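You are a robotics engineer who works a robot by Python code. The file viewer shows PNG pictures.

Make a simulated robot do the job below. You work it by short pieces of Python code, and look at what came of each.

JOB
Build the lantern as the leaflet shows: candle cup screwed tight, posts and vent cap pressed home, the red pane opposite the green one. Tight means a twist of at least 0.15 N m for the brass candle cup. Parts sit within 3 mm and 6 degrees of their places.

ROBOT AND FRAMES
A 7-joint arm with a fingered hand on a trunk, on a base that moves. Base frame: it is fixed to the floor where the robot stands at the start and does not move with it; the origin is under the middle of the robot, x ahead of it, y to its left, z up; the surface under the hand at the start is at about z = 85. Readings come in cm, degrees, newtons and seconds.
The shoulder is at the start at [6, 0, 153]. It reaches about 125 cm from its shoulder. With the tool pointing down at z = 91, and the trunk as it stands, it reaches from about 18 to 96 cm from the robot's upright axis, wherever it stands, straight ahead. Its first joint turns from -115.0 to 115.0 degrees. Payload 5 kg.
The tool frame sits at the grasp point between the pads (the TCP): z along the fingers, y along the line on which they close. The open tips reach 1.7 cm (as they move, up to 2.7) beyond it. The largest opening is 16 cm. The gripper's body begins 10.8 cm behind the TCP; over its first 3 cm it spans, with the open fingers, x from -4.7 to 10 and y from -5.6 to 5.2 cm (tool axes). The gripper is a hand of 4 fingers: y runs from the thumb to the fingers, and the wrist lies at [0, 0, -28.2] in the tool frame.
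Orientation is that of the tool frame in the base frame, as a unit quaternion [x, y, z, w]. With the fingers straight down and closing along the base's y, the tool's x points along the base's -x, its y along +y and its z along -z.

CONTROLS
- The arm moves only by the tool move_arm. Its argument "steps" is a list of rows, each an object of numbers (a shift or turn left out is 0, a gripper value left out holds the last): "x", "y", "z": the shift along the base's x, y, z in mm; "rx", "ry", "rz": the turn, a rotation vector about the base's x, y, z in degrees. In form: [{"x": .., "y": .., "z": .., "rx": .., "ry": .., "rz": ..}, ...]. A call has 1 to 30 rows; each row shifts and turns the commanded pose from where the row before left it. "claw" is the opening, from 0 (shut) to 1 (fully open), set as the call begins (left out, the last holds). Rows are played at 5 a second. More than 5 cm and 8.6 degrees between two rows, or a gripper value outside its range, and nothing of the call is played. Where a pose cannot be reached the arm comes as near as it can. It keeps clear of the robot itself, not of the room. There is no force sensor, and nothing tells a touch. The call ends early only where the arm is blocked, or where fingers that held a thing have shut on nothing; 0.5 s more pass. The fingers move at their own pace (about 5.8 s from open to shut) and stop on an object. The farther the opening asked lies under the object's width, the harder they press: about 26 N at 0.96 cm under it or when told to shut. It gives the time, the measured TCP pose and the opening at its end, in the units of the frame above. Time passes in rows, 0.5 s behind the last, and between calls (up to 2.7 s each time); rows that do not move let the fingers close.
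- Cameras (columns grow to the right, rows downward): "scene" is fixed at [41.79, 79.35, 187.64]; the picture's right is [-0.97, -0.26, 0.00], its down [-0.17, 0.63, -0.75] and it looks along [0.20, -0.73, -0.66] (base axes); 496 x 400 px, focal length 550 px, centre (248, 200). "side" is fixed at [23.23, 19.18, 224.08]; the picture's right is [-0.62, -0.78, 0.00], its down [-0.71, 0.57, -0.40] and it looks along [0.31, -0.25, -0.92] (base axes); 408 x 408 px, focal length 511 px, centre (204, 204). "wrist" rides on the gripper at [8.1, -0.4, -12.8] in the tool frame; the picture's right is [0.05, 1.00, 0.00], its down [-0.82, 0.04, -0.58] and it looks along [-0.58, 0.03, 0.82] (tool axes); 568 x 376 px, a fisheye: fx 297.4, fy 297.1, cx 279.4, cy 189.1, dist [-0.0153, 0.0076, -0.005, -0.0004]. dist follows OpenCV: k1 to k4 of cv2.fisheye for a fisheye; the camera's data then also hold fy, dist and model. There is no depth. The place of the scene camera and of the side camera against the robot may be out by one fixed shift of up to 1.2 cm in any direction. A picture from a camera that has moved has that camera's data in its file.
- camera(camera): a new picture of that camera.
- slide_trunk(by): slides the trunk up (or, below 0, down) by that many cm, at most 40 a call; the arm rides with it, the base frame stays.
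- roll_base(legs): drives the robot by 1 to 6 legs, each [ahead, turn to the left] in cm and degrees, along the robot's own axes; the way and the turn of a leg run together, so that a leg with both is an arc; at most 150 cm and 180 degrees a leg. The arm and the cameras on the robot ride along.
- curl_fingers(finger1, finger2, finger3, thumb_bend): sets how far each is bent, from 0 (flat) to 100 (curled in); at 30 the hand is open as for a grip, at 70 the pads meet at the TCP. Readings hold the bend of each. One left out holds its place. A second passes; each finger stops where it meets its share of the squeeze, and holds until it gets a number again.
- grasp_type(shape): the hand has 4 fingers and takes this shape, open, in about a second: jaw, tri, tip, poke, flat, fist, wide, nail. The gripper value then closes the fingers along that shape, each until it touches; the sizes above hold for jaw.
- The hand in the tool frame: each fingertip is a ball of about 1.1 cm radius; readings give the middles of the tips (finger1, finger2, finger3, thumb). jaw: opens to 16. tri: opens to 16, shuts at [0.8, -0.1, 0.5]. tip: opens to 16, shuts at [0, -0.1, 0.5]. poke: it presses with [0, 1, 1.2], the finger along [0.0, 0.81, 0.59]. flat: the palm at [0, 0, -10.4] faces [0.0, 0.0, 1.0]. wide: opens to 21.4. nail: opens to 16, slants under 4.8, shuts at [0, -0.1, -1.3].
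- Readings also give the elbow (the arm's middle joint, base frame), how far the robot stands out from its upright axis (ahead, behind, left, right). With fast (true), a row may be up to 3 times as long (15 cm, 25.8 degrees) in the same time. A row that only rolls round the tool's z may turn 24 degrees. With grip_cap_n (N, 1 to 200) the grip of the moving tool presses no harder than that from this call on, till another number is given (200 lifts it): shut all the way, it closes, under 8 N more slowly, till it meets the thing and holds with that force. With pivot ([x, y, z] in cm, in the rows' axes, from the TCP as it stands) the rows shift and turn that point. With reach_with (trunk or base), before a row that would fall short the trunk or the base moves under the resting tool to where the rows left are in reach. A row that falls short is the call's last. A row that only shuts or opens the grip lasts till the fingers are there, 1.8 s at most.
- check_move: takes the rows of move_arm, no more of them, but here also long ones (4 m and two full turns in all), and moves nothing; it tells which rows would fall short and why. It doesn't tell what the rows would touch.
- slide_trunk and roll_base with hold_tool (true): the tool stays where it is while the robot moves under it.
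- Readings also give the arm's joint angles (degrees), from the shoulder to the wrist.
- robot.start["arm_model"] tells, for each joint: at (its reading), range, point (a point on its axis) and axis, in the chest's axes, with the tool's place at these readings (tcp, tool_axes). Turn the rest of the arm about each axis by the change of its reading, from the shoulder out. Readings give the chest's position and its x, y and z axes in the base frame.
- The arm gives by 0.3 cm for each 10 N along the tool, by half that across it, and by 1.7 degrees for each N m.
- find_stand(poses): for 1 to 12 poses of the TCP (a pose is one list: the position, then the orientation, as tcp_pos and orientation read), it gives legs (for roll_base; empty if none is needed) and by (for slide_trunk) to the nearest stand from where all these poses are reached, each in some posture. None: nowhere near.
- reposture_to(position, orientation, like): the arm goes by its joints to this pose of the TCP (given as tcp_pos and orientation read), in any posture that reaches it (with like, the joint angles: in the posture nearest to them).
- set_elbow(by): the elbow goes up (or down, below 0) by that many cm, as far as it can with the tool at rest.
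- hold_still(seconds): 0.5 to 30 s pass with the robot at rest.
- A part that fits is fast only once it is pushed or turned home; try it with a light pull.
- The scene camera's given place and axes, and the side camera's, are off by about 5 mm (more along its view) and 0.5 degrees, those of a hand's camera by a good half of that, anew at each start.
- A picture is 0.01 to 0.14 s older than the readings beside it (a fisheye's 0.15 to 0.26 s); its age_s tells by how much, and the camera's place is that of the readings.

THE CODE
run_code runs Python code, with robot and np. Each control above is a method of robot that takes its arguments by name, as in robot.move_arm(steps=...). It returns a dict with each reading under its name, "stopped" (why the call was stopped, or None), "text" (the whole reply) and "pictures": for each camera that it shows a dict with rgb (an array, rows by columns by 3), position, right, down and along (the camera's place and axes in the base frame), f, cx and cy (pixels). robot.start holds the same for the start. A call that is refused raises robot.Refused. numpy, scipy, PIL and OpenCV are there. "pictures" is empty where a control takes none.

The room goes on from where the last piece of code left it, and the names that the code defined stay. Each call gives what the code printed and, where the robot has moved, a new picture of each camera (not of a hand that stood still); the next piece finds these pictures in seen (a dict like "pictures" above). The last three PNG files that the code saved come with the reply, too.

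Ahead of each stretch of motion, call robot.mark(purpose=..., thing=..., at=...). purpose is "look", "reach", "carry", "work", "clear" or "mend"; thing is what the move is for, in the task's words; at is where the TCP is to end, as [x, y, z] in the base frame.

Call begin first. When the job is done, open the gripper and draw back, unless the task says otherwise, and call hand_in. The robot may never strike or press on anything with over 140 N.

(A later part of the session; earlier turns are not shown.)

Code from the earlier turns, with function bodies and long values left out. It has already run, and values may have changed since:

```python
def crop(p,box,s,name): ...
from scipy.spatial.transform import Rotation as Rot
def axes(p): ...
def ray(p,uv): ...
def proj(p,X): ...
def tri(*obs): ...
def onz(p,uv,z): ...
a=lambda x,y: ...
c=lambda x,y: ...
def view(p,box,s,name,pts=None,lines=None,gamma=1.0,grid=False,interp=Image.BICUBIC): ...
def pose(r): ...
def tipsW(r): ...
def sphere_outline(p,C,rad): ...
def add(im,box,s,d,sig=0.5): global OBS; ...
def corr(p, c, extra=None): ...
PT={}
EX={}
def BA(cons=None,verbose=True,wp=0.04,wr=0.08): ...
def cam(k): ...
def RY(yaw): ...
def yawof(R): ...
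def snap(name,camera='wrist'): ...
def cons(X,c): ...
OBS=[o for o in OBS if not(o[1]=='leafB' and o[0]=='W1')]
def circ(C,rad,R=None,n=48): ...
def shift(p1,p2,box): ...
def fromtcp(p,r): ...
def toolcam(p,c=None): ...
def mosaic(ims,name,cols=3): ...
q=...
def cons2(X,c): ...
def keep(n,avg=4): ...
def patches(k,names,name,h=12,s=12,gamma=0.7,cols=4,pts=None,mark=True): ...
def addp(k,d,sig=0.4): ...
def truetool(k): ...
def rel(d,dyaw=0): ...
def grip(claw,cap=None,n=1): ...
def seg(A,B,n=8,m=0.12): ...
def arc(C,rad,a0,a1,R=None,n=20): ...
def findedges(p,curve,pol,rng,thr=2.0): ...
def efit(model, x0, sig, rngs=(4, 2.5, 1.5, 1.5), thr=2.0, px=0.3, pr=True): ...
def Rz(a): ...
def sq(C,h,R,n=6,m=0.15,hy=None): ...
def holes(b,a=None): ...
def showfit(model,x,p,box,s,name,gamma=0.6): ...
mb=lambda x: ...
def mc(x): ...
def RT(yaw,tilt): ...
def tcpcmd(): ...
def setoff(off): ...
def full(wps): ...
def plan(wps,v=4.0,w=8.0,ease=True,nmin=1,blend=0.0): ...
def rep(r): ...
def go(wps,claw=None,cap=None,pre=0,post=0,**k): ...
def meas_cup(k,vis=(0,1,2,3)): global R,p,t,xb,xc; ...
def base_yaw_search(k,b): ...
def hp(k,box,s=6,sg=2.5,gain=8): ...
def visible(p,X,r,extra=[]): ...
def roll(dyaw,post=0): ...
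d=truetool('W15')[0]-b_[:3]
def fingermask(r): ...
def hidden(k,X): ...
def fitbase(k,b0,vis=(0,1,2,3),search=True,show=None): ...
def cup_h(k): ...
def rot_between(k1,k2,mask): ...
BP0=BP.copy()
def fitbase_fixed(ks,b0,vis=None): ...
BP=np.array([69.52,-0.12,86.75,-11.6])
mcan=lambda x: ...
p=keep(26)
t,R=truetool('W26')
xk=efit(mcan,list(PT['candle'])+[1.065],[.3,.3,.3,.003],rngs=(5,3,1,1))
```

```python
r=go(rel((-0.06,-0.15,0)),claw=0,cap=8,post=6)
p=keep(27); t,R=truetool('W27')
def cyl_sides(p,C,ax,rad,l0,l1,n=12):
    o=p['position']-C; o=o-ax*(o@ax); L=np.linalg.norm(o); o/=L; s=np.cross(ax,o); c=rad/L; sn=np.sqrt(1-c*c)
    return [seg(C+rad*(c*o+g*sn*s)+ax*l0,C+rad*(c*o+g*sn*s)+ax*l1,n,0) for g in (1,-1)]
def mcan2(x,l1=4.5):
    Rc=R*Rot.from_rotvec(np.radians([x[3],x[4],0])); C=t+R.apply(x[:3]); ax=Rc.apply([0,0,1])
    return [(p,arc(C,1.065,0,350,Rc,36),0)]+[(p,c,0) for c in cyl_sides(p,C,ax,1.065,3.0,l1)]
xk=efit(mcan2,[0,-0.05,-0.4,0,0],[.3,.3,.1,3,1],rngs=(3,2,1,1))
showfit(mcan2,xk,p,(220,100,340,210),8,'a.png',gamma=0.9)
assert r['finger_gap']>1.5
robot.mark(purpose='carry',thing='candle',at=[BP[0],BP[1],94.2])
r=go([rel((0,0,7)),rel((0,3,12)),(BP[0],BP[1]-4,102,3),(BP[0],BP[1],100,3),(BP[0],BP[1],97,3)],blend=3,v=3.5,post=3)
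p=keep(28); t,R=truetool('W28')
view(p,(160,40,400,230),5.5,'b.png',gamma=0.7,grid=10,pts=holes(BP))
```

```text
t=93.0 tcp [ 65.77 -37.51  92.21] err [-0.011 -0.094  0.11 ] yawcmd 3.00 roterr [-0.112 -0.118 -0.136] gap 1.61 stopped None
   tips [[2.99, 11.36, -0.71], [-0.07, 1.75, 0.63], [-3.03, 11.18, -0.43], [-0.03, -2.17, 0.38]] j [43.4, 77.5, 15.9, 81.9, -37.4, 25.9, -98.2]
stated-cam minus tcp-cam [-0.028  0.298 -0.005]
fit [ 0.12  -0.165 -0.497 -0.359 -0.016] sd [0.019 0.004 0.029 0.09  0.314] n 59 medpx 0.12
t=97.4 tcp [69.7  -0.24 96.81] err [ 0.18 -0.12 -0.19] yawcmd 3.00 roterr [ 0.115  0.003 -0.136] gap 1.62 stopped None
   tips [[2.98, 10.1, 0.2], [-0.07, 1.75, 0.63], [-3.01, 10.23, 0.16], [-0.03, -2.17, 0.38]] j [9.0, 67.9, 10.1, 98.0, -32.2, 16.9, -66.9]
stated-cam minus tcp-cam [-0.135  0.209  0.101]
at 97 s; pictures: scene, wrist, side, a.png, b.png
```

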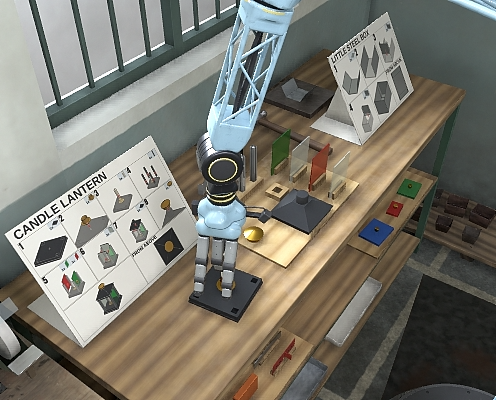

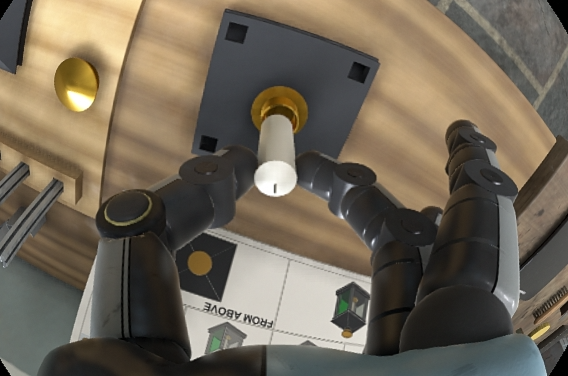

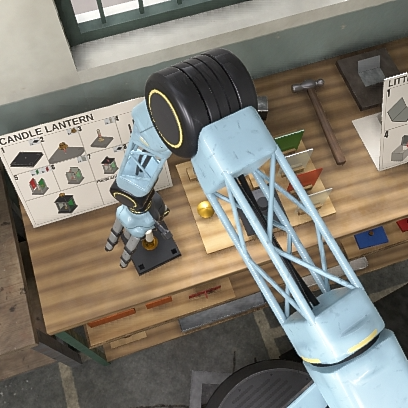

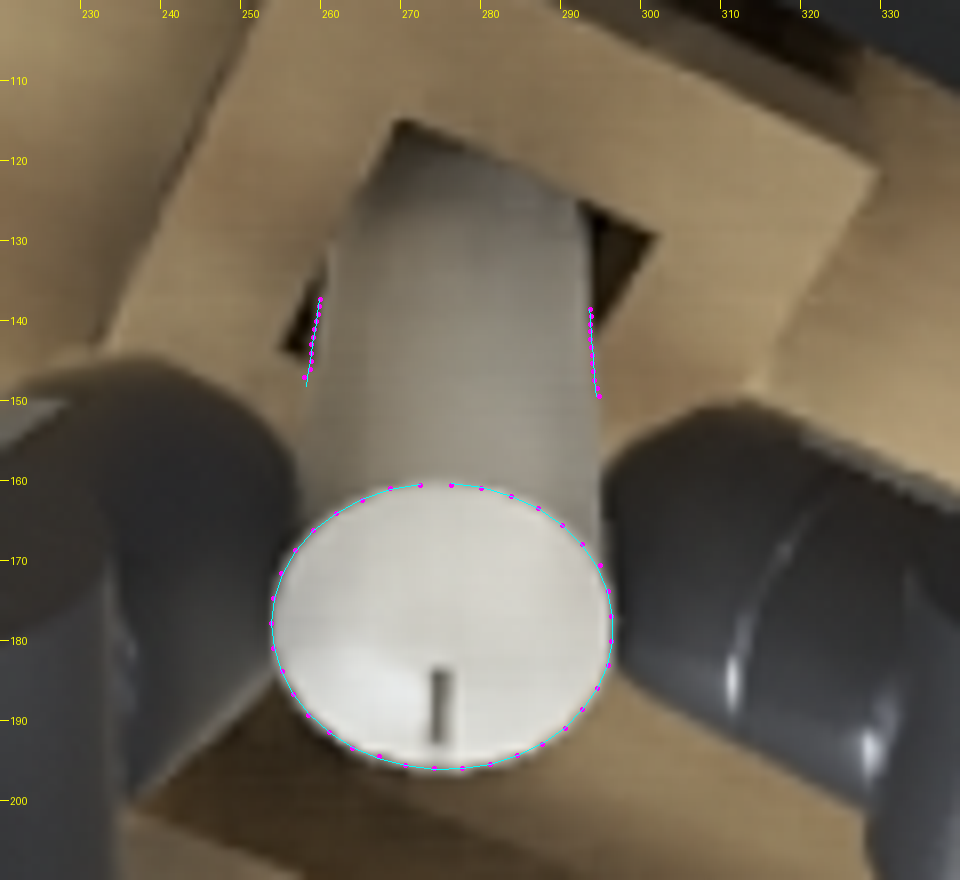

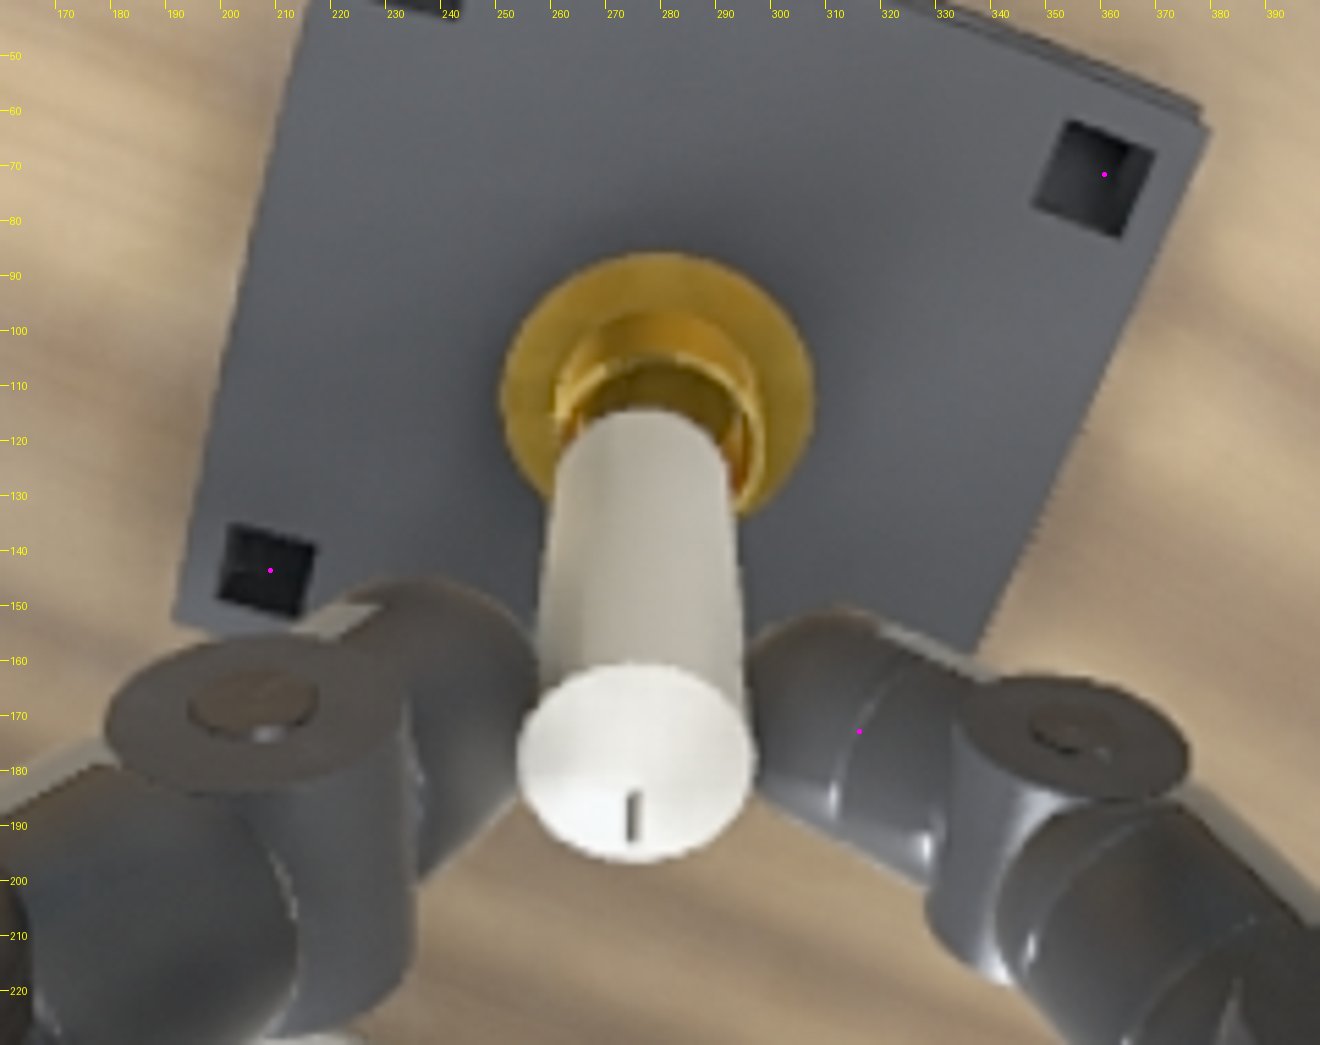

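```python
b=fitbase('W28',BP)
pd=cam('D28')
def mcan3(x):
    Rc=R*Rot.from_rotvec(np.radians([x[3],x[4],0])); C=t+R.apply(x[:3]); ax=Rc.apply([0,0,1])
    return [(p,arc(C,1.065,0,350,Rc,36),0)]+[(p,c,0) for c in cyl_sides(p,C,ax,1.065,3.0,5.5)]+[(p,arc(C+ax*x[5],x[6],-70,70,Rc,16),0)]
xk=efit(mcan3,[0.1,-0.16,-0.47,-0.3,0,6.6,1.03],[.3,.3,.05,3,1,0.5,0.05],rngs=(3,2,1,1))
Rc=R*Rot.from_rotvec(np.radians([xk[3],xk[4],0])); C=t+R.apply(xk[:3]); ax=Rc.apply([0,0,1])
print('top-base',C-b[:3],'foot-base',C+ax*xk[5]-b[:3])
showfit(mcan3,xk,p,(220,80,340,210),8,'a.png',gamma=0.9)
view(pd,(125,215,180,275),16,'b.png',lines=[circ(C-b[:3]+BP[:3],1.065),circ(C+ax*xk[5]-b[:3]+BP[:3],1.065),circ(BP[:3]+[0,0,1.25],2.2)])
```

```text
holes used [0, 2, 3] fit [ 69.646  -0.221  86.612 -11.583] sd [0.006 0.005 0.017 0.041] n 72 medpx 0.12
fit [ 0.148 -0.151 -0.558 -0.014  0.358  6.143  1.055] sd [0.019 0.004 0.03  0.07  0.314 0.094 0.018] n 76 medpx 0.12
top-base [-0.074 -0.203 10.761] foot-base [-0.107 -0.199  4.618]
at 97 s; pictures: a.png, b.png
```

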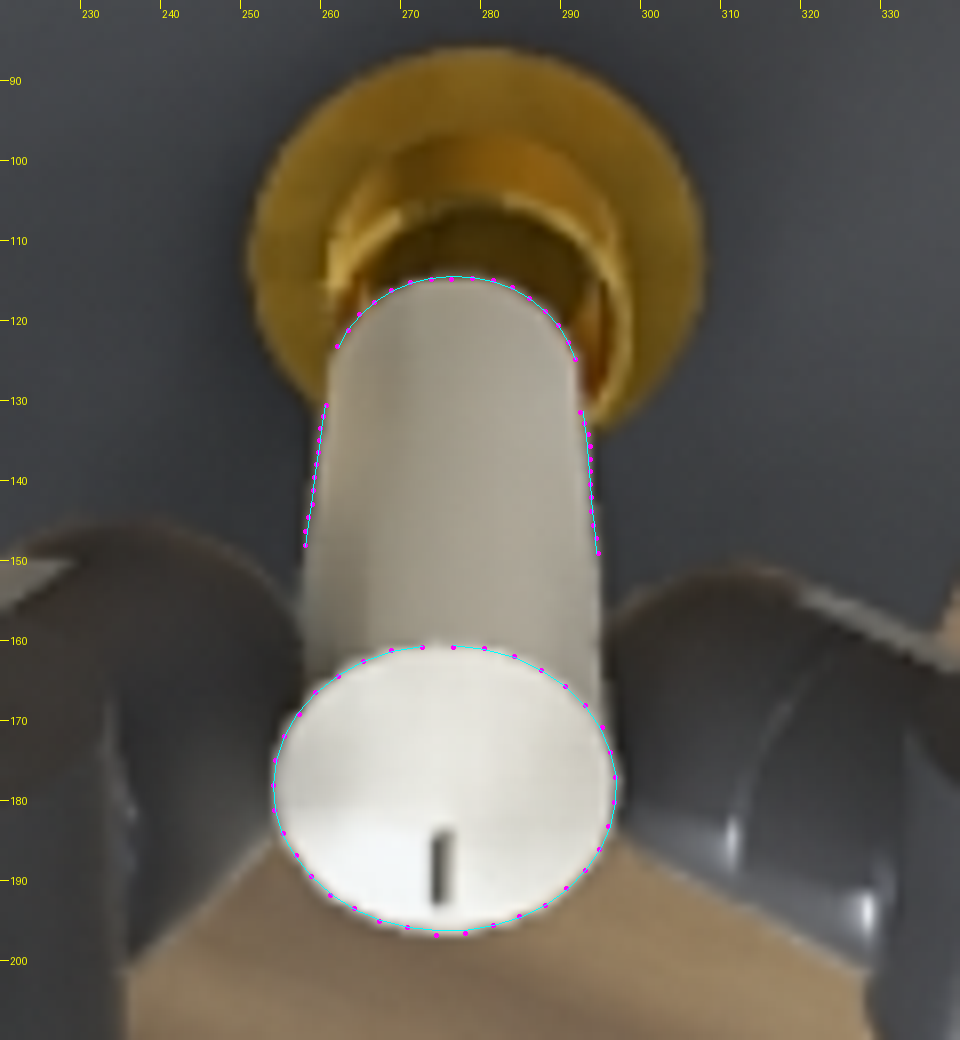

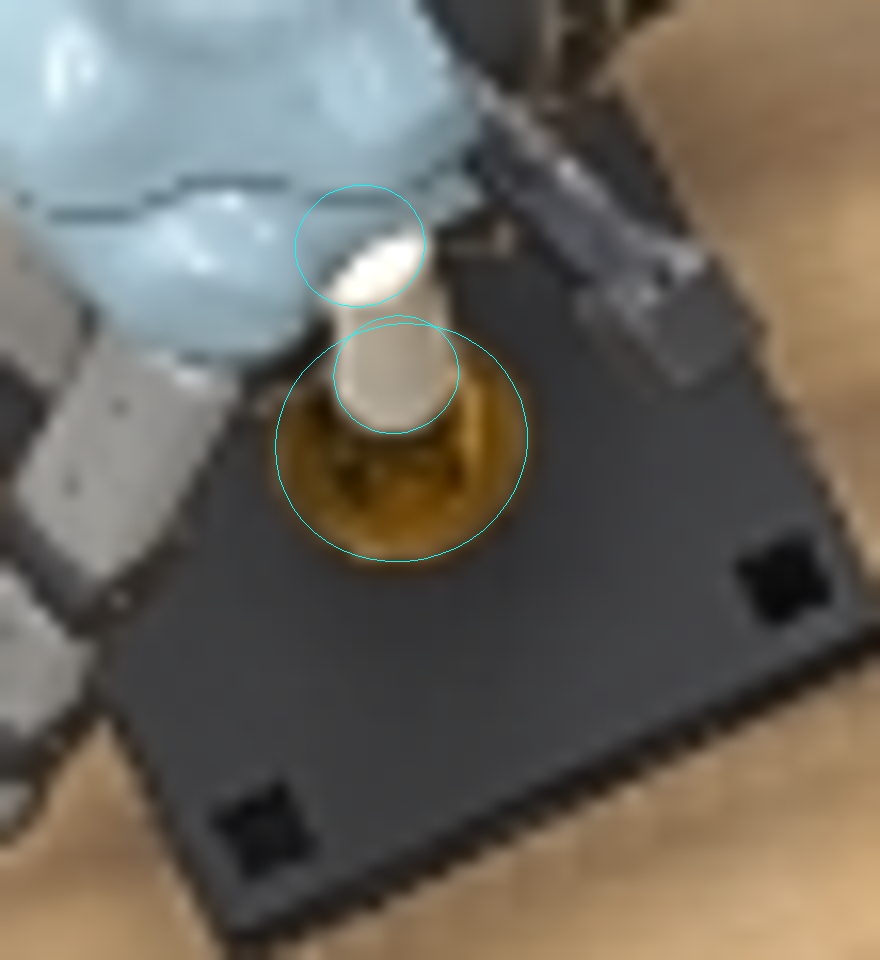

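```python
r=go([rel((0.05,0.17,-0.8)),rel((0.05,0.17,-3.65))],v=0.7,post=2)
p=keep(29); t,R=truetool('W29'); b=fitbase('W29',BP)
xk=efit(lambda x:mcan2(x,4.0),xk[:5],[.3,.3,.3,3,1],rngs=(3,2,1,1))
C=t+R.apply(xk[:3]); print('top-base',C-b[:3])
showfit(lambda x:mcan2(x,4.0),xk,p,(220,80,340,210),8,'a.png',gamma=0.9)
```

```text
t=99.4 tcp [69.92 -0.02 93.49] err [ 0.35 -0.07  0.14] yawcmd 3.00 roterr [ 0.118 -0.112 -0.136] gap 1.77 stopped None
   tips [[2.98, 10.1, 0.2], [-0.07, 1.75, 0.63], [-3.01, 10.23, 0.16], [-0.03, -2.17, 0.38]] j [8.1, 71.6, 9.3, 95.1, -32.5, 15.7, -66.5]
stated-cam minus tcp-cam [-0.229  0.229 -0.012]
holes used [2, 3] fit [ 69.632  -0.182  86.797 -11.524] sd [0.005 0.007 0.02  0.052] n 48 medpx 0.13
fit [ 0.524 -0.174 -1.299  0.333  1.148] sd [0.02  0.004 0.031 0.117 0.373] n 54 medpx 0.13
top-base [-0.211 -0.043  8.002]
at 99 s; pictures: scene, wrist, side, a.png
```

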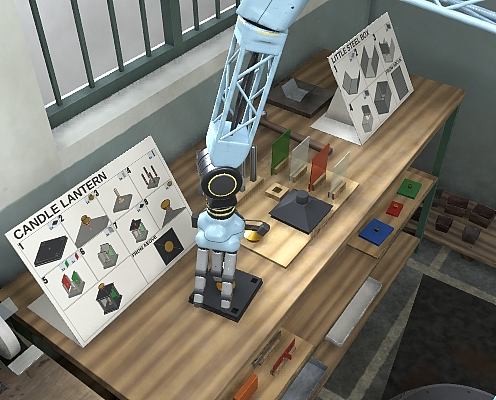

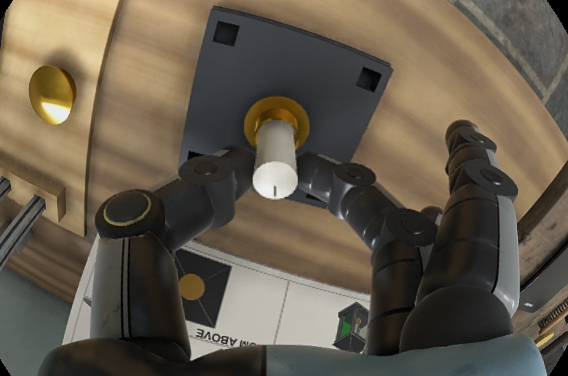

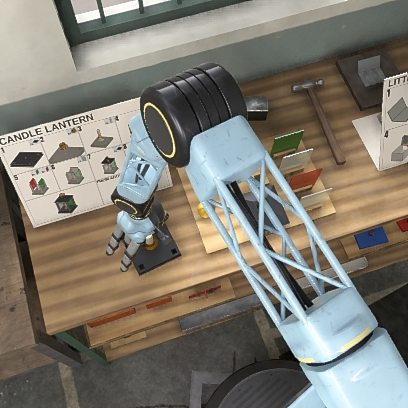

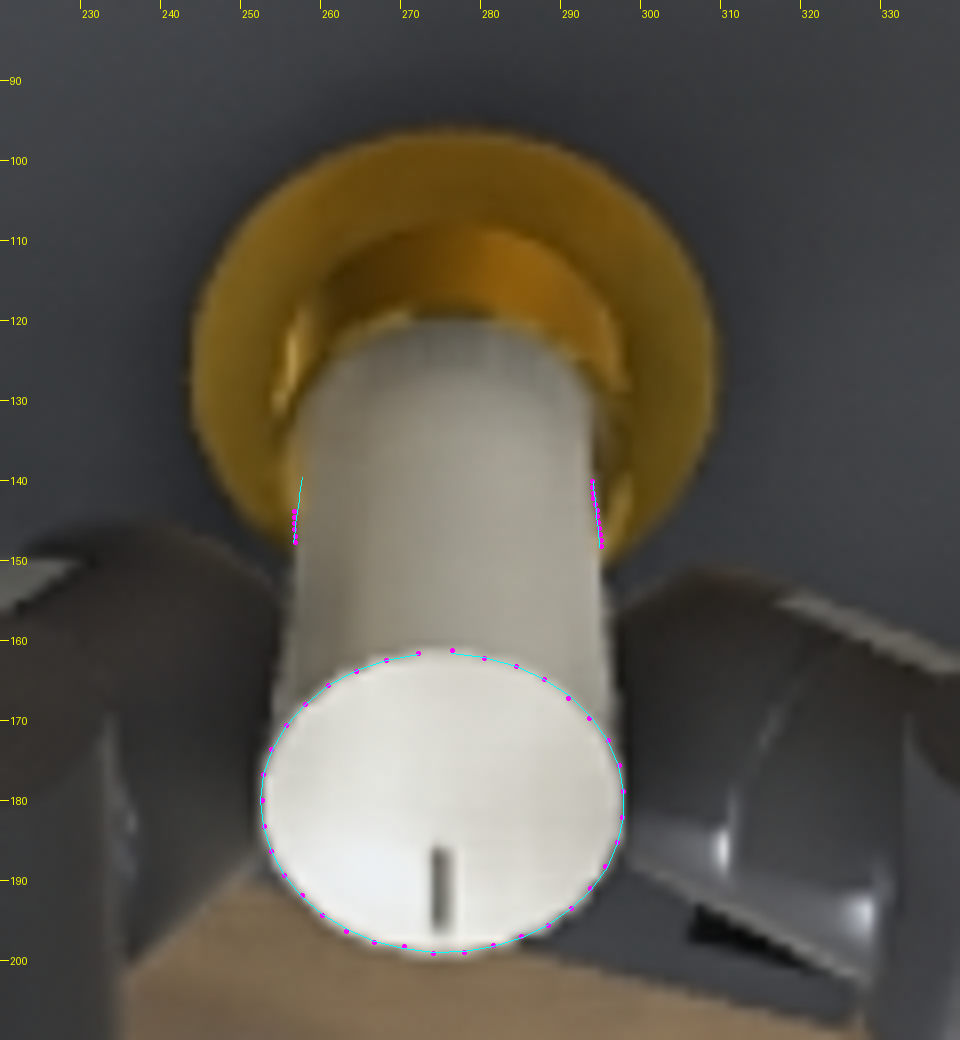

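```python
ims=[]
for k,Cc in [('W2',None),('W5',None),('W21',None)]:
    p_=cam(k)
    if k=='W21': Cc=fitbase(k,BP0)[:3]+[0,0,3.104]
    else:
        C0=PT['cup' if k=='W2' else 'cupB']; Rc=RY(yawof(truetool(k)[1]))
        Cc=efit(lambda x:[(p_,arc(x,1.256,0,350,Rc,40),1),(p_,arc(x,1.412,0,350,Rc,40),-1),(p_,arc(x-[0,0,1.82],2.2,-110,110,Rc,40),0)],C0,[.3,.3,.3],rngs=(2,1,1))
    u=np.round(proj(p_,Cc)); ims.append(view(p_,(u[0]-30,u[1]-40,u[0]+30,u[1]+26),8,None,gamma=0.6,lines=[circ(Cc,1.256),circ(Cc-[0,0,1.8],1.12),circ(Cc-[0,0,1.15],1.12)]))
    ims.append(view(p_,(u[0]-30,u[1]-40,u[0]+30,u[1]+26),8,None,gamma=0.6))
mosaic(ims[0::2]+ims[1::2],'a.png')
view(cam('D29'),(125,215,180,275),16,'b.png',lines=[circ(C-b[:3]+BP[:3],1.065),circ(BP[:3]+[0,0,3.05],1.41),circ(BP[:3]+[0,0,1.25],2.2)])
view(p,(220,80,340,210),8,'c.png',gamma=0.7,lines=[circ(b[:3]+[0,0,3.05],1.41),circ(b[:3]+[0,0,3.05],1.256),circ(b[:3]+[0,0,1.23],2.2)])
```

```text
fit [ 58.951 -20.469  88.792] sd [0.005 0.013 0.035] n 92 medpx 0.14
fit [ 62.454 -16.227  88.942] sd [0.005 0.009 0.019] n 115 medpx 0.13
holes used [0, 2, 3] fit [ 70.054  -0.025  86.714 -10.246] sd [0.006 0.006 0.01  0.039] n 62 medpx 0.12
at 99 s; pictures: a.png, b.png, c.png
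```

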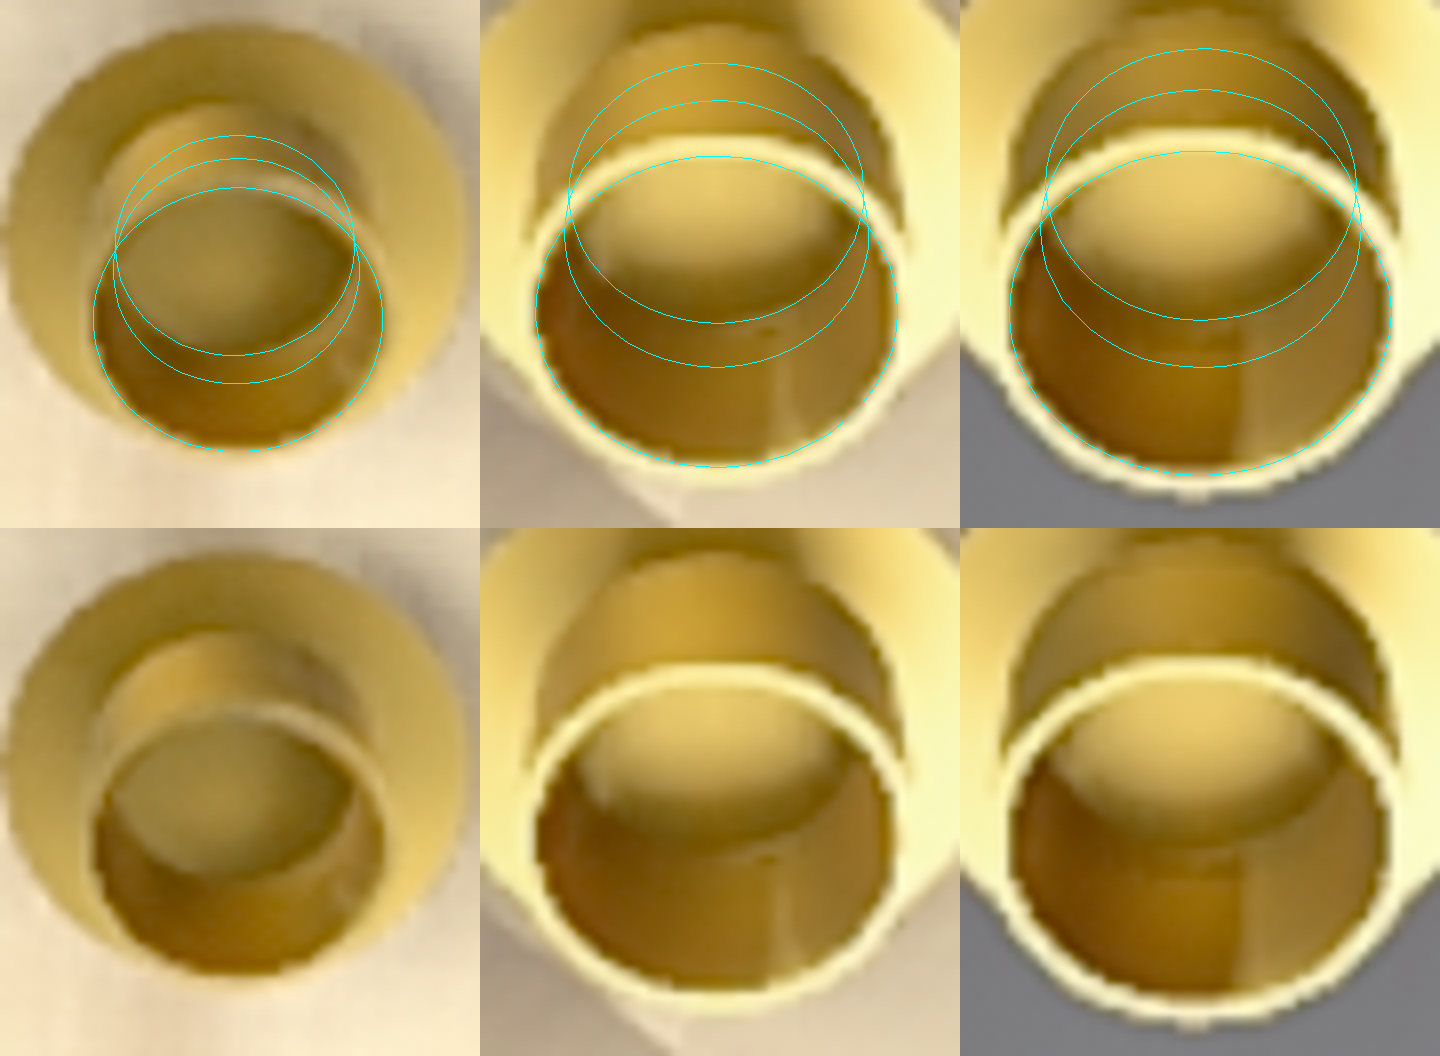

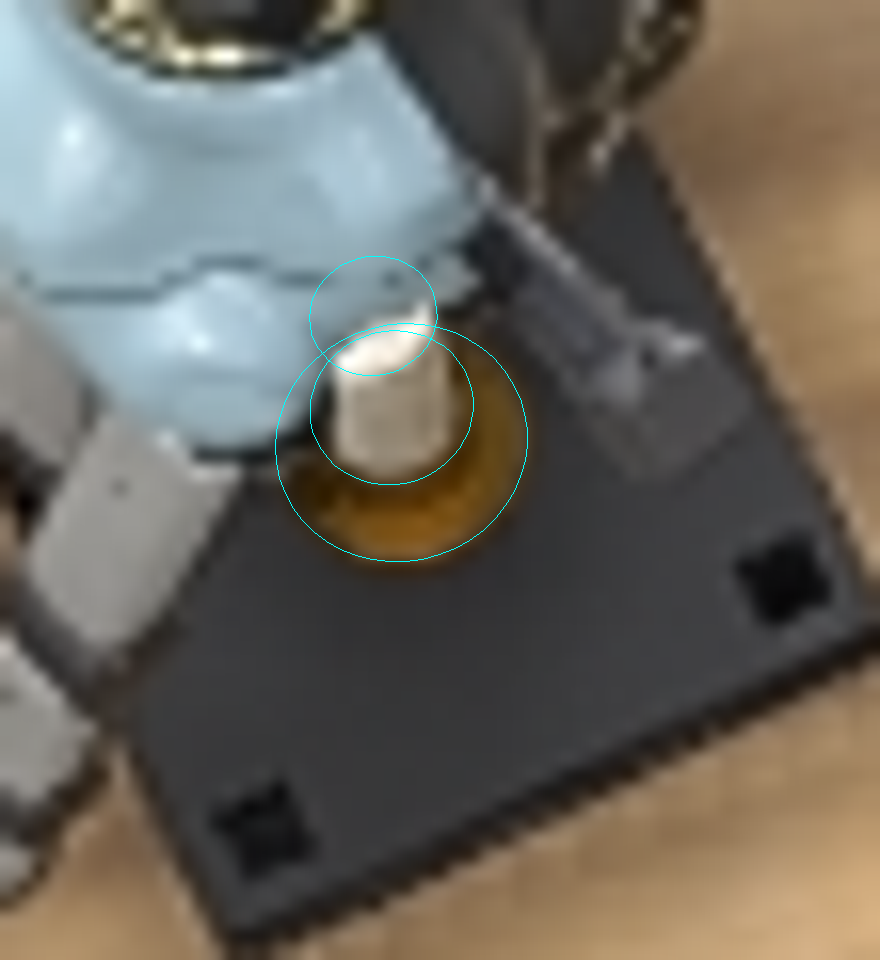

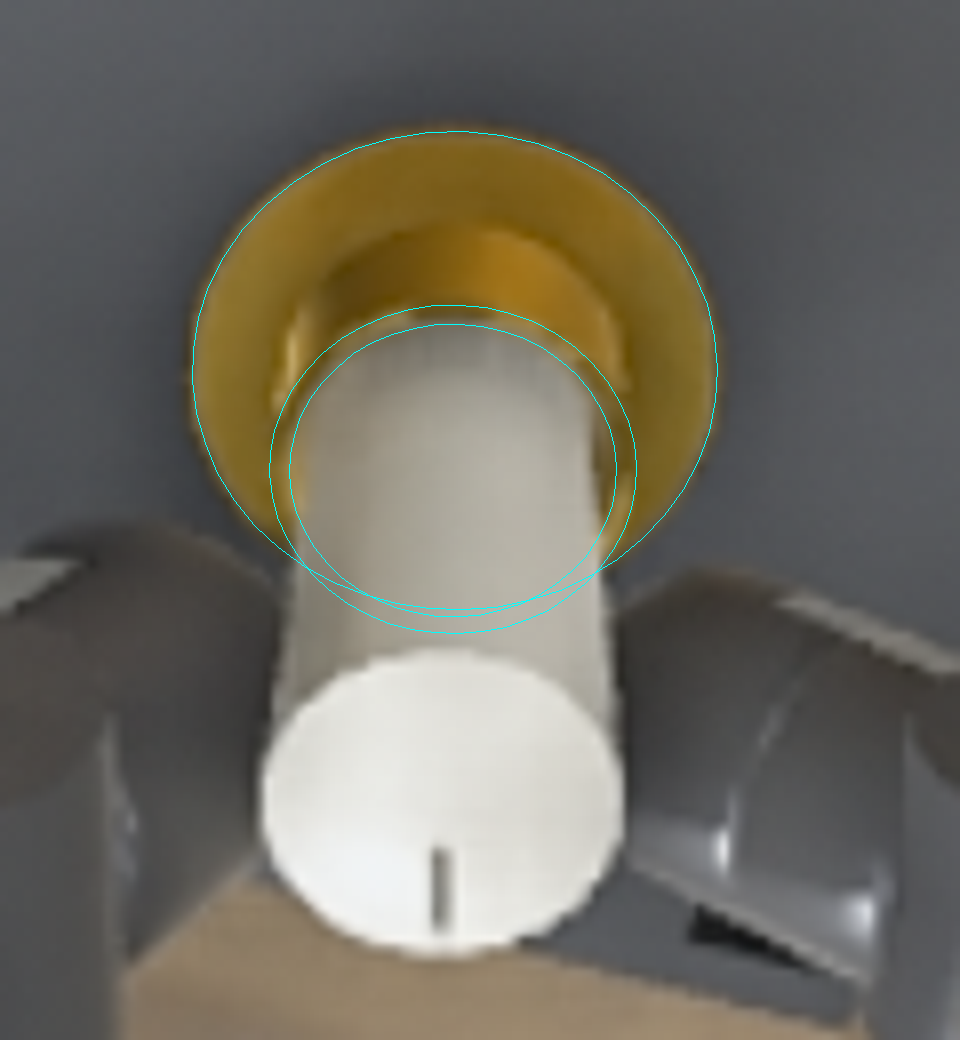

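```python
p_=cam('W26'); t_,R_=truetool('W26')
Xc=np.array([65.937,-37.378,92.509])
for z in [86.8,87.0,87.2,87.4,87.8]:
    K=[onz(p_,(190+x/7,90+y/7),z) for x,y in [(544,171),(772,276),(440,376)]]; print(z,(K[1]+K[2])/2,np.linalg.norm(K[0]-K[1]),np.linalg.norm(K[0]-K[2]))
add('W25',(0,0),2.5,{'holdA':(790,219),'holdB':(667,158)},0.7); add('W1',(50,0),4.5,{'holdA':(841,608),'holdB':(719,494)},0.7); add('S0',(230,90),7,{'holdA':(349,759),'holdB':(415,690)},0.7); add('D0',(170,120),7,{'holdA':(584,476),'holdB':(697,441)},0.7)
for k in ['holdA','holdB']: print(tri(*[(cam(o[0]),o[2]) for o in OBS if o[1]==k]))
mosaic([view(cam('S28'),(205,245,245,300),14,None,gamma=0.7),view(cam('S28'),(257,170,297,210),14,None,gamma=0.8),view(cam('D28'),(240,162,280,202),14,None,gamma=0.8)],'a.png')
view(cam('W28'),(60,220,400,376),4,'b.png',gamma=0.8)
```

```text
86.8 [ 66.277 -37.341  86.8  ] 2.3944928834613877 2.385547471575005
87.0 [ 66.184 -37.347  87.   ] 2.368160228954844 2.3593131913180874
87.2 [ 66.091 -37.354  87.2  ] 2.341827574448302 2.3330789110611536
87.4 [ 65.997 -37.36   87.4  ] 2.3154949199417634 2.306844630804236
87.8 [ 65.81  -37.373  87.8  ] 2.262829610928683 2.2543760702903843
(array([ 64.389, -34.211,  87.201]), array([0.023, 0.072, 0.061, 0.117]))
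(array([ 62.607, -38.815,  87.465]), array([0.037, 0.033, 0.045, 0.054]))
at 99 s; pictures: a.png, b.png
```

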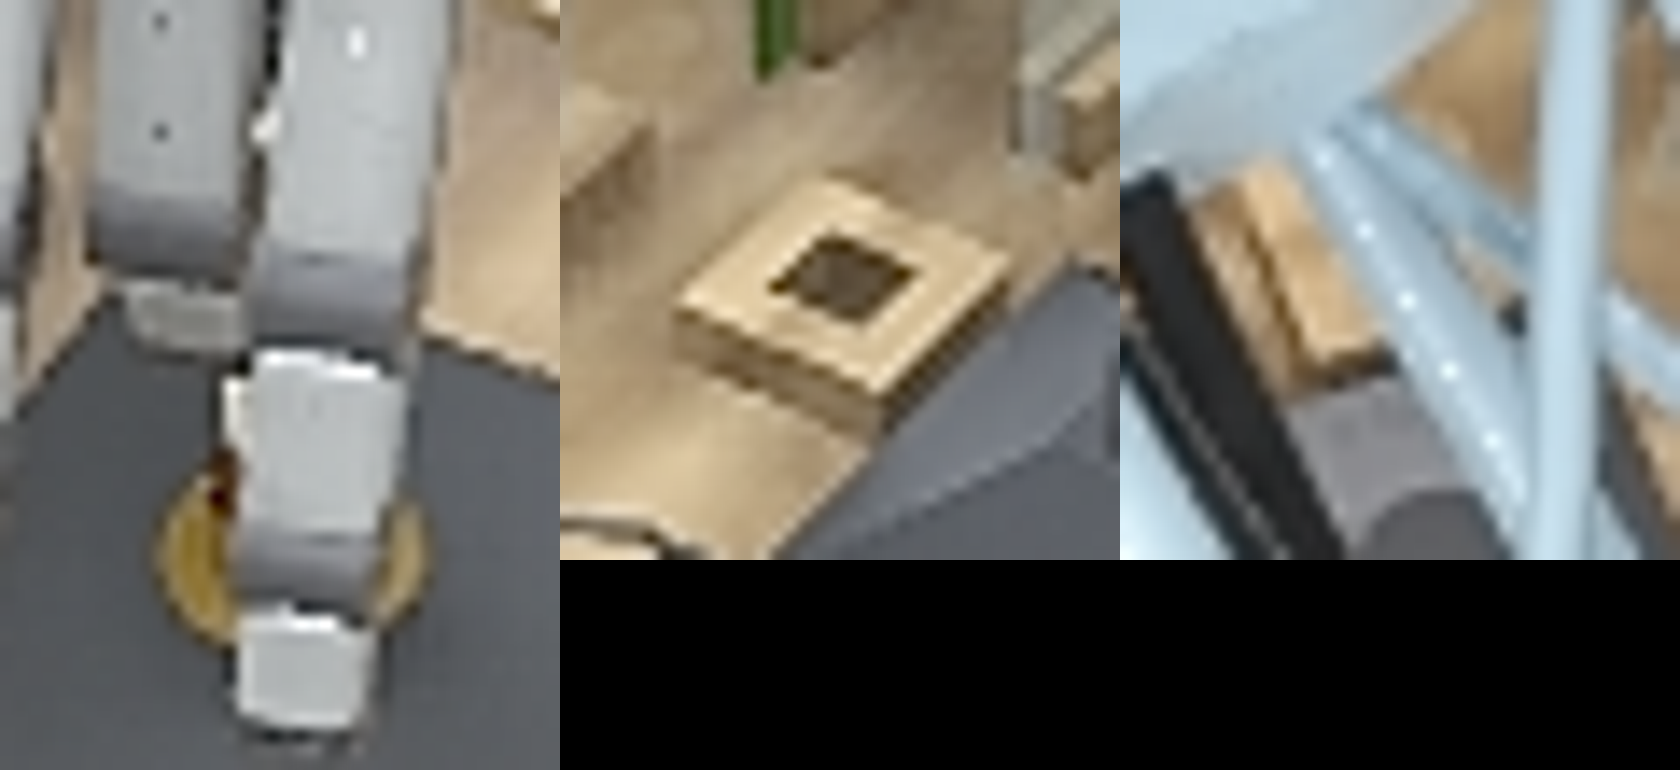

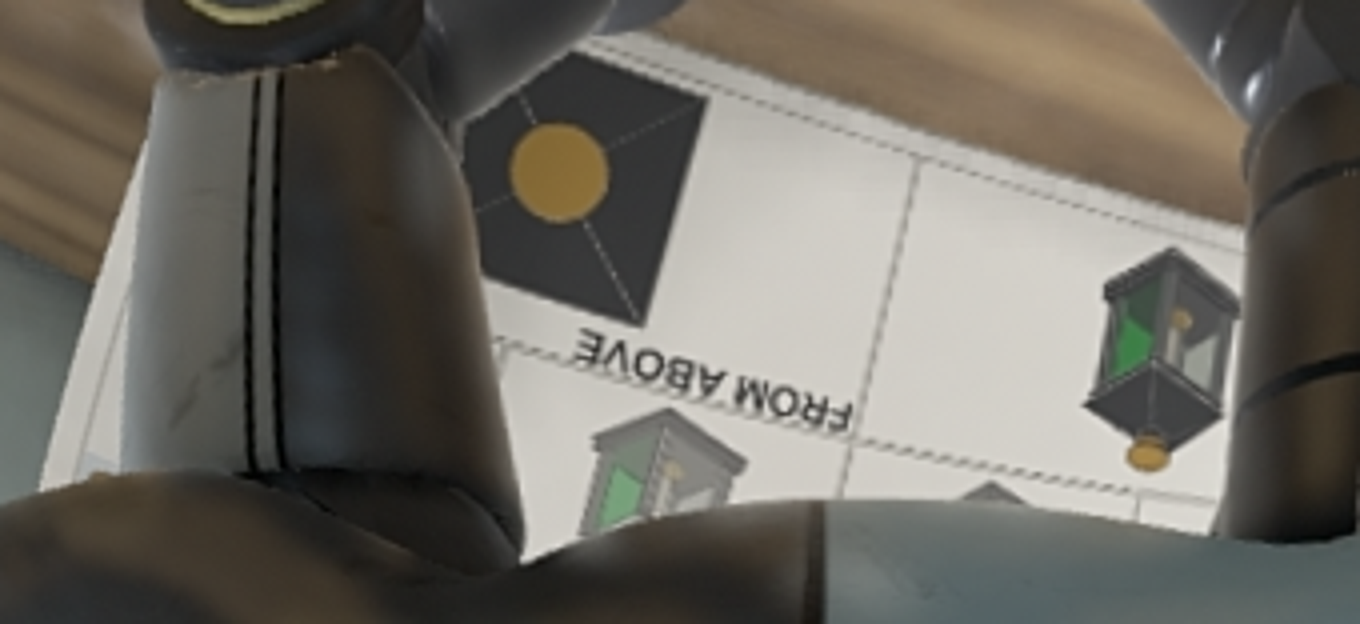

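```python
robot.mark(purpose='clear',thing='candle',at=[BP[0],BP[1],99])
r=grip(0.25)
keep(30); p=cam('W30'); t,R=truetool('W30'); b=fitbase('W30',BP)
xk=efit(lambda x:mcan2(x,4.0),xk[:5],[.3,.3,.5,3,1],rngs=(5,3,2,1,1)); print('top-base',t+R.apply(xk[:3])-b[:3])
P1=PT['post1']
robot.mark(purpose='reach',thing='post',at=[P1[0],P1[1],98.0])
r=go([rel((0,0,5)),(74,-12,105,45),(P1[0],P1[1]+0.1,104.5,69.9),(P1[0],P1[1]+0.1,101.5,69.9)],blend=4,v=3.5,post=3)
p=keep(31)
view(p,(190,20,370,230),6,'a.png',grid=10,gamma=0.8,pts=[PT['post%d'%i] for i in (1,2,3,4)])
ims=[]
for k,bb in [('W7',BP0),('W15',BP0),('W28',BP)]:
    b=fitbase(k,bb); p_=cam(k)
    for H in holes(b):
        u=np.round(proj(p_,H)); ims.append(view(p_,(u[0]-20,u[1]-20,u[0]+20,u[1]+20),9,None,gamma=0.45,lines=sq(H-[0,0,1.2],0.725,Rz(b[3]),2,0)))
mosaic(ims,'b.png',4)
```

```text
t=101.1 tcp [69.68 -0.01 93.3 ] err [ 0.11 -0.06 -0.05] yawcmd 3.00 roterr [ 0.115  0.003 -0.136] gap 4.03 stopped None
   tips [[2.95, 12.28, -1.3], [-0.01, 3.06, 0.57], [-3.03, 12.51, -1.53], [-0.04, -3.25, 0.4]] j [8.1, 71.8, 9.3, 95.1, -32.5, 15.6, -66.5]
stated-cam minus tcp-cam [-0.045  0.179 -0.059]
holes used [2, 3] fit [ 69.527  -0.169  86.803 -11.516] sd [0.006 0.007 0.02  0.053] n 48 medpx 0.12
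fit [ 0.276 -0.185 -1.438  0.077  0.399] sd [0.02  0.005 0.029 0.105 0.321] n 59 medpx 0.12
top-base [-0.096 -0.048  7.946]
t=104.4 tcp [ 79.48 -24.24 101.51] err [ 0.241 -0.054  0.01 ] yawcmd 69.90 roterr [-0.028 -0.16  -0.104] gap 4.03 stopped None
   tips [[2.95, 12.28, -1.3], [-0.01, 3.06, 0.57], [-3.03, 12.51, -1.53], [-0.04, -3.25, 0.4]] j [38.1, 76.3, 32.5, 75.7, -50.1, 42.5, -147.8]
stated-cam minus tcp-cam [-0.024  0.022  0.133]
holes used [0, 1, 2, 3] fit [ 70.105  -0.078  86.506 -10.066] sd [0.005 0.006 0.01  0.034] n 84 medpx 0.12
holes used [0, 2, 3] fit [ 69.97    0.016  86.788 -10.161] sd [0.005 0.006 0.01  0.039] n 68 medpx 0.13
holes used [0, 2, 3] fit [ 69.646  -0.221  86.612 -11.583] sd [0.006 0.005 0.017 0.041] n 72 medpx 0.12
at 104 s; pictures: scene, wrist, side, a.png, b.png
```

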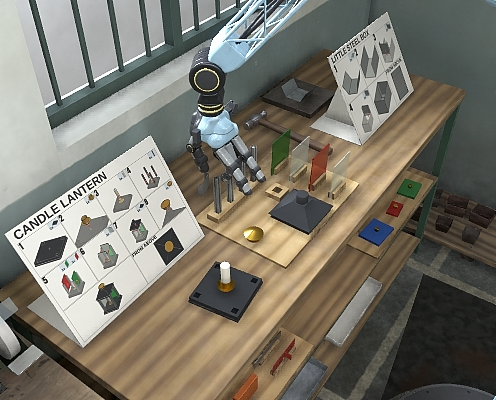

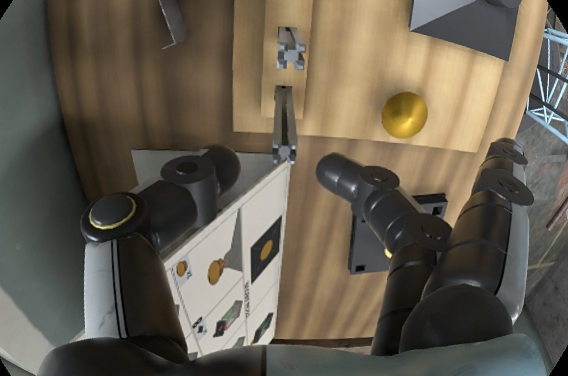

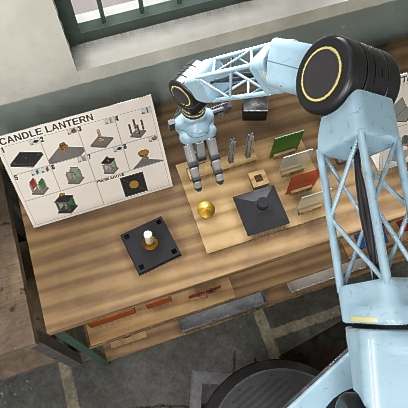

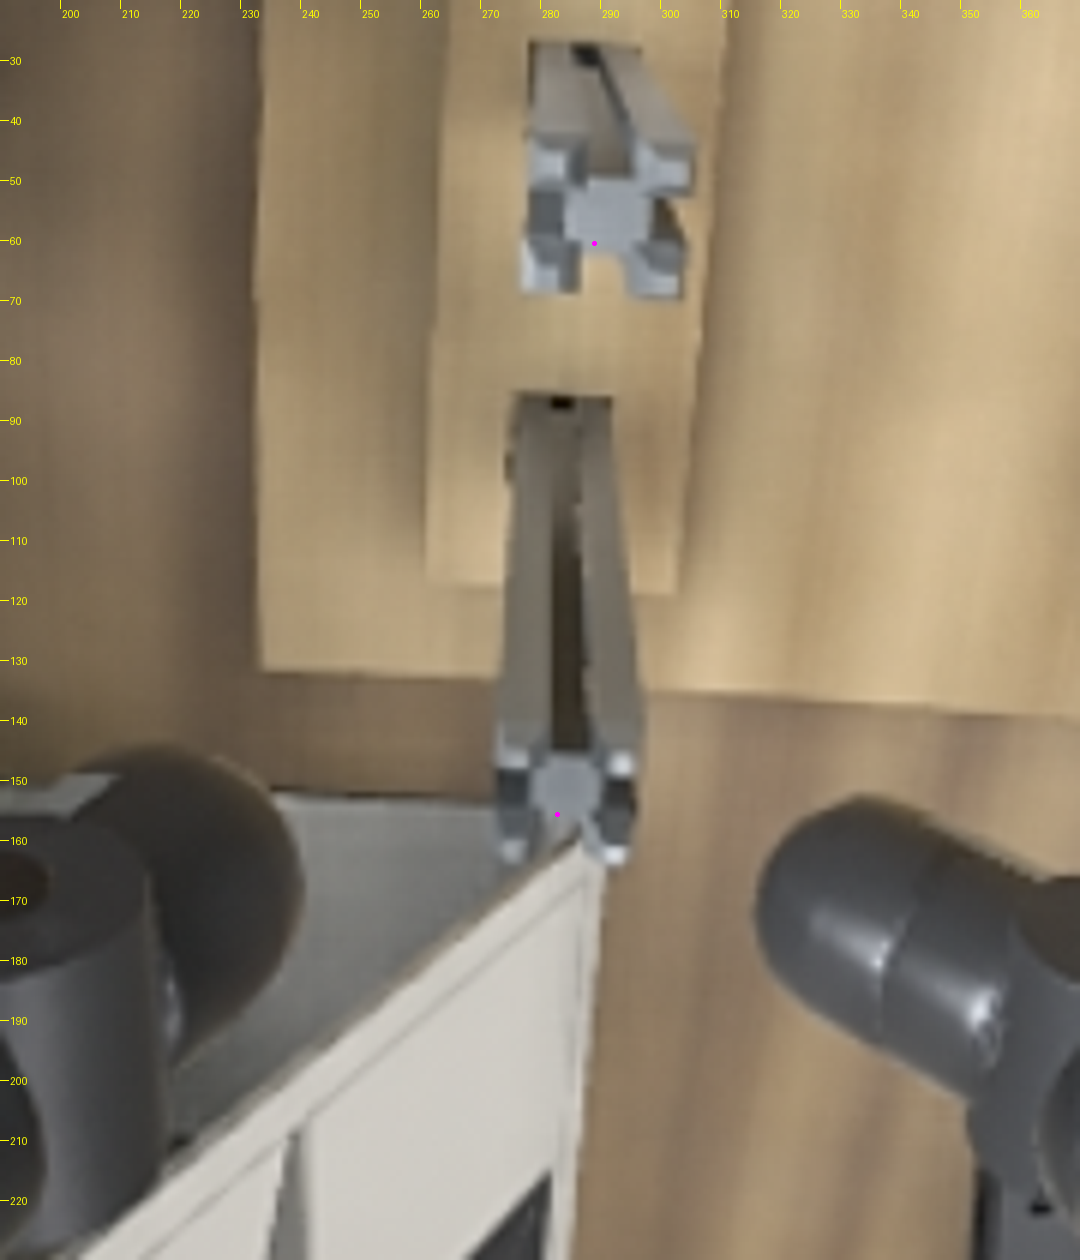

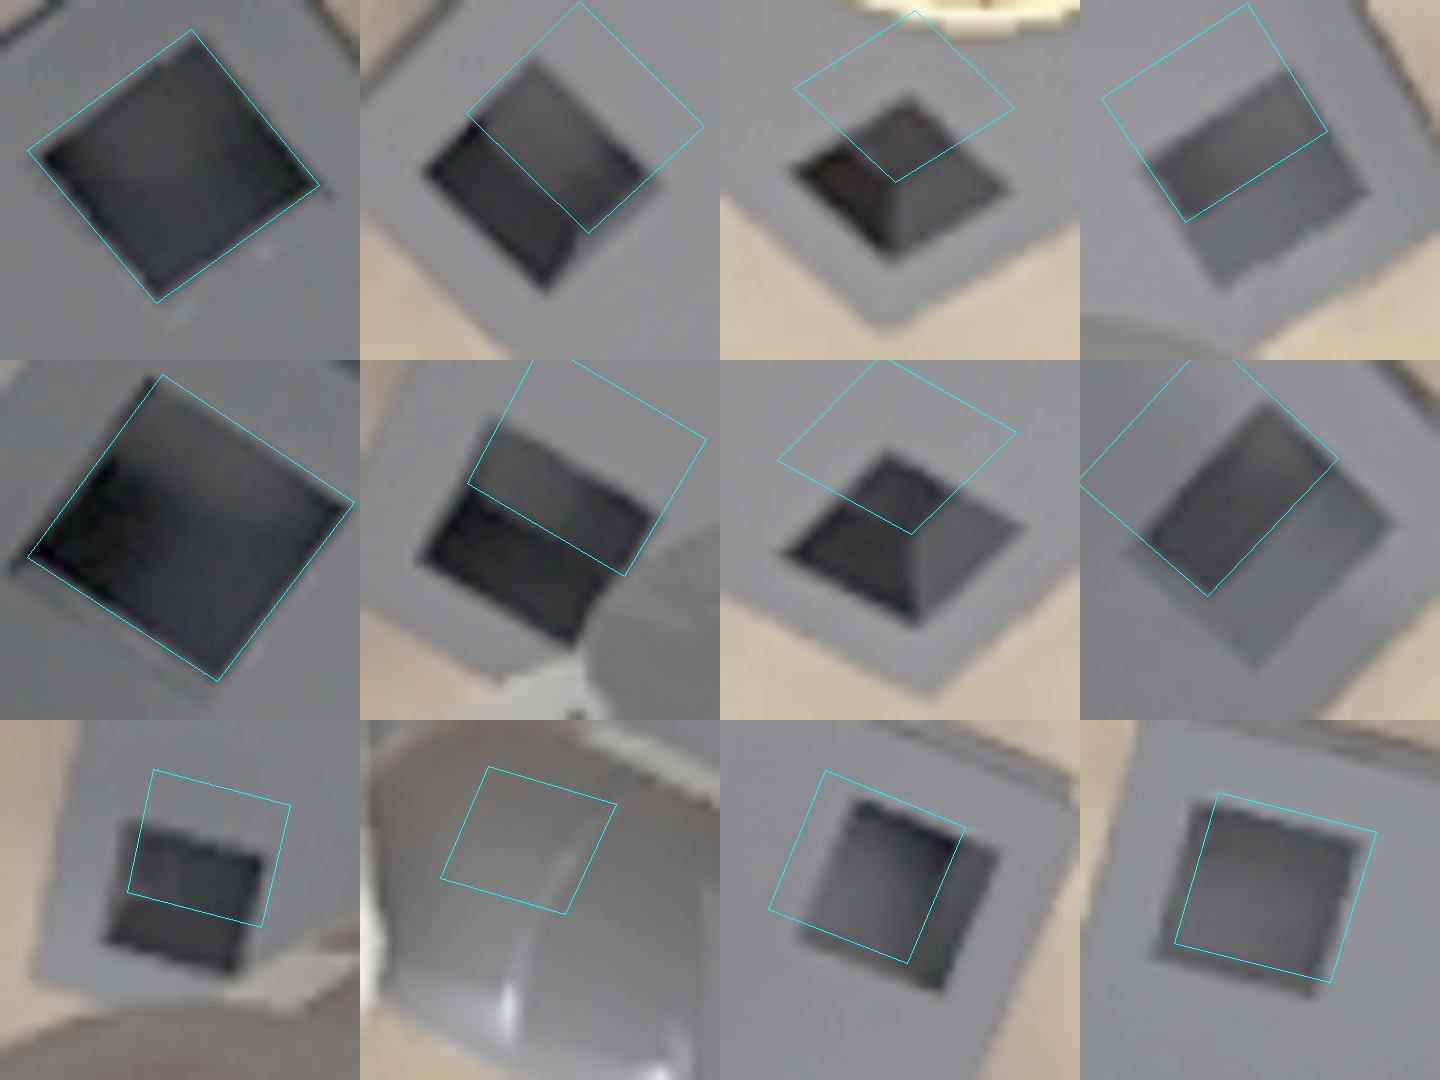

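```python
p=cam('W31'); t,R=truetool('W31')
add('W31',(190,20),6,{'post1':(566,808),'post2':(607,222),'trayA':(262,671)},0.5)
add('W31',(0,0),1,{'caprim':(404.5,114.5)},1.0)
patches('W31',['roofa','roofd','trayB','trayA','post1','post2'],'a.png',h=18,s=12,gamma=0.9,cols=3)
q=toolcam(p); o,d=ray(q,(112,211)); print('thumb knuckle',o+d*(1.5-o[0])/d[0]); o,d=ray(q,(433,231)); print('f2 knuckle',o+d*(1.3-o[0])/d[0])
```

```text
Traceback (most recent call last):
  File "code59", line 5, in <module>
    patches('W31',['roofa','roofd','trayB','trayA','post1','post2'],'a.png',h=18,s=12,gamma=0.9,cols=3)
    ~~~~~~~^^^^^^^^^^^^^^^^^^^^^^^^^^^^^^^^^^^^^^^^^^^^^^^^^^^^^^^^^^^^^^^^^^^^^^^^^^^^^^^^^^^^^^^^^^^^
  File "code20", line 9, in patches
    X=(pts or PT)[n]; u=np.round(proj(p,X)).astype(int); out[n]=(u[0]-h,u[1]-h)
      ~~~~~~~~~~~^^^
KeyError: 'trayA'
at 104 s; pictures: none, as the robot has not moved
```

```python
patches('W31',['roofa','roofd','trayB','post1','post2'],'a.png',h=20,s=12,gamma=0.9,cols=3)
q=toolcam(p); o,d=ray(q,(112,211)); print('thumb knuckle',o+d*(1.5-o[0])/d[0]); o,d=ray(q,(433,231)); print('f2 knuckle',o+d*(1.3-o[0])/d[0])
```

```text
thumb knuckle [ 1.5   -6.333 -5.29 ]
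f2 knuckle [ 1.3    5.939 -5.357]
at 104 s; pictures: a.png
```

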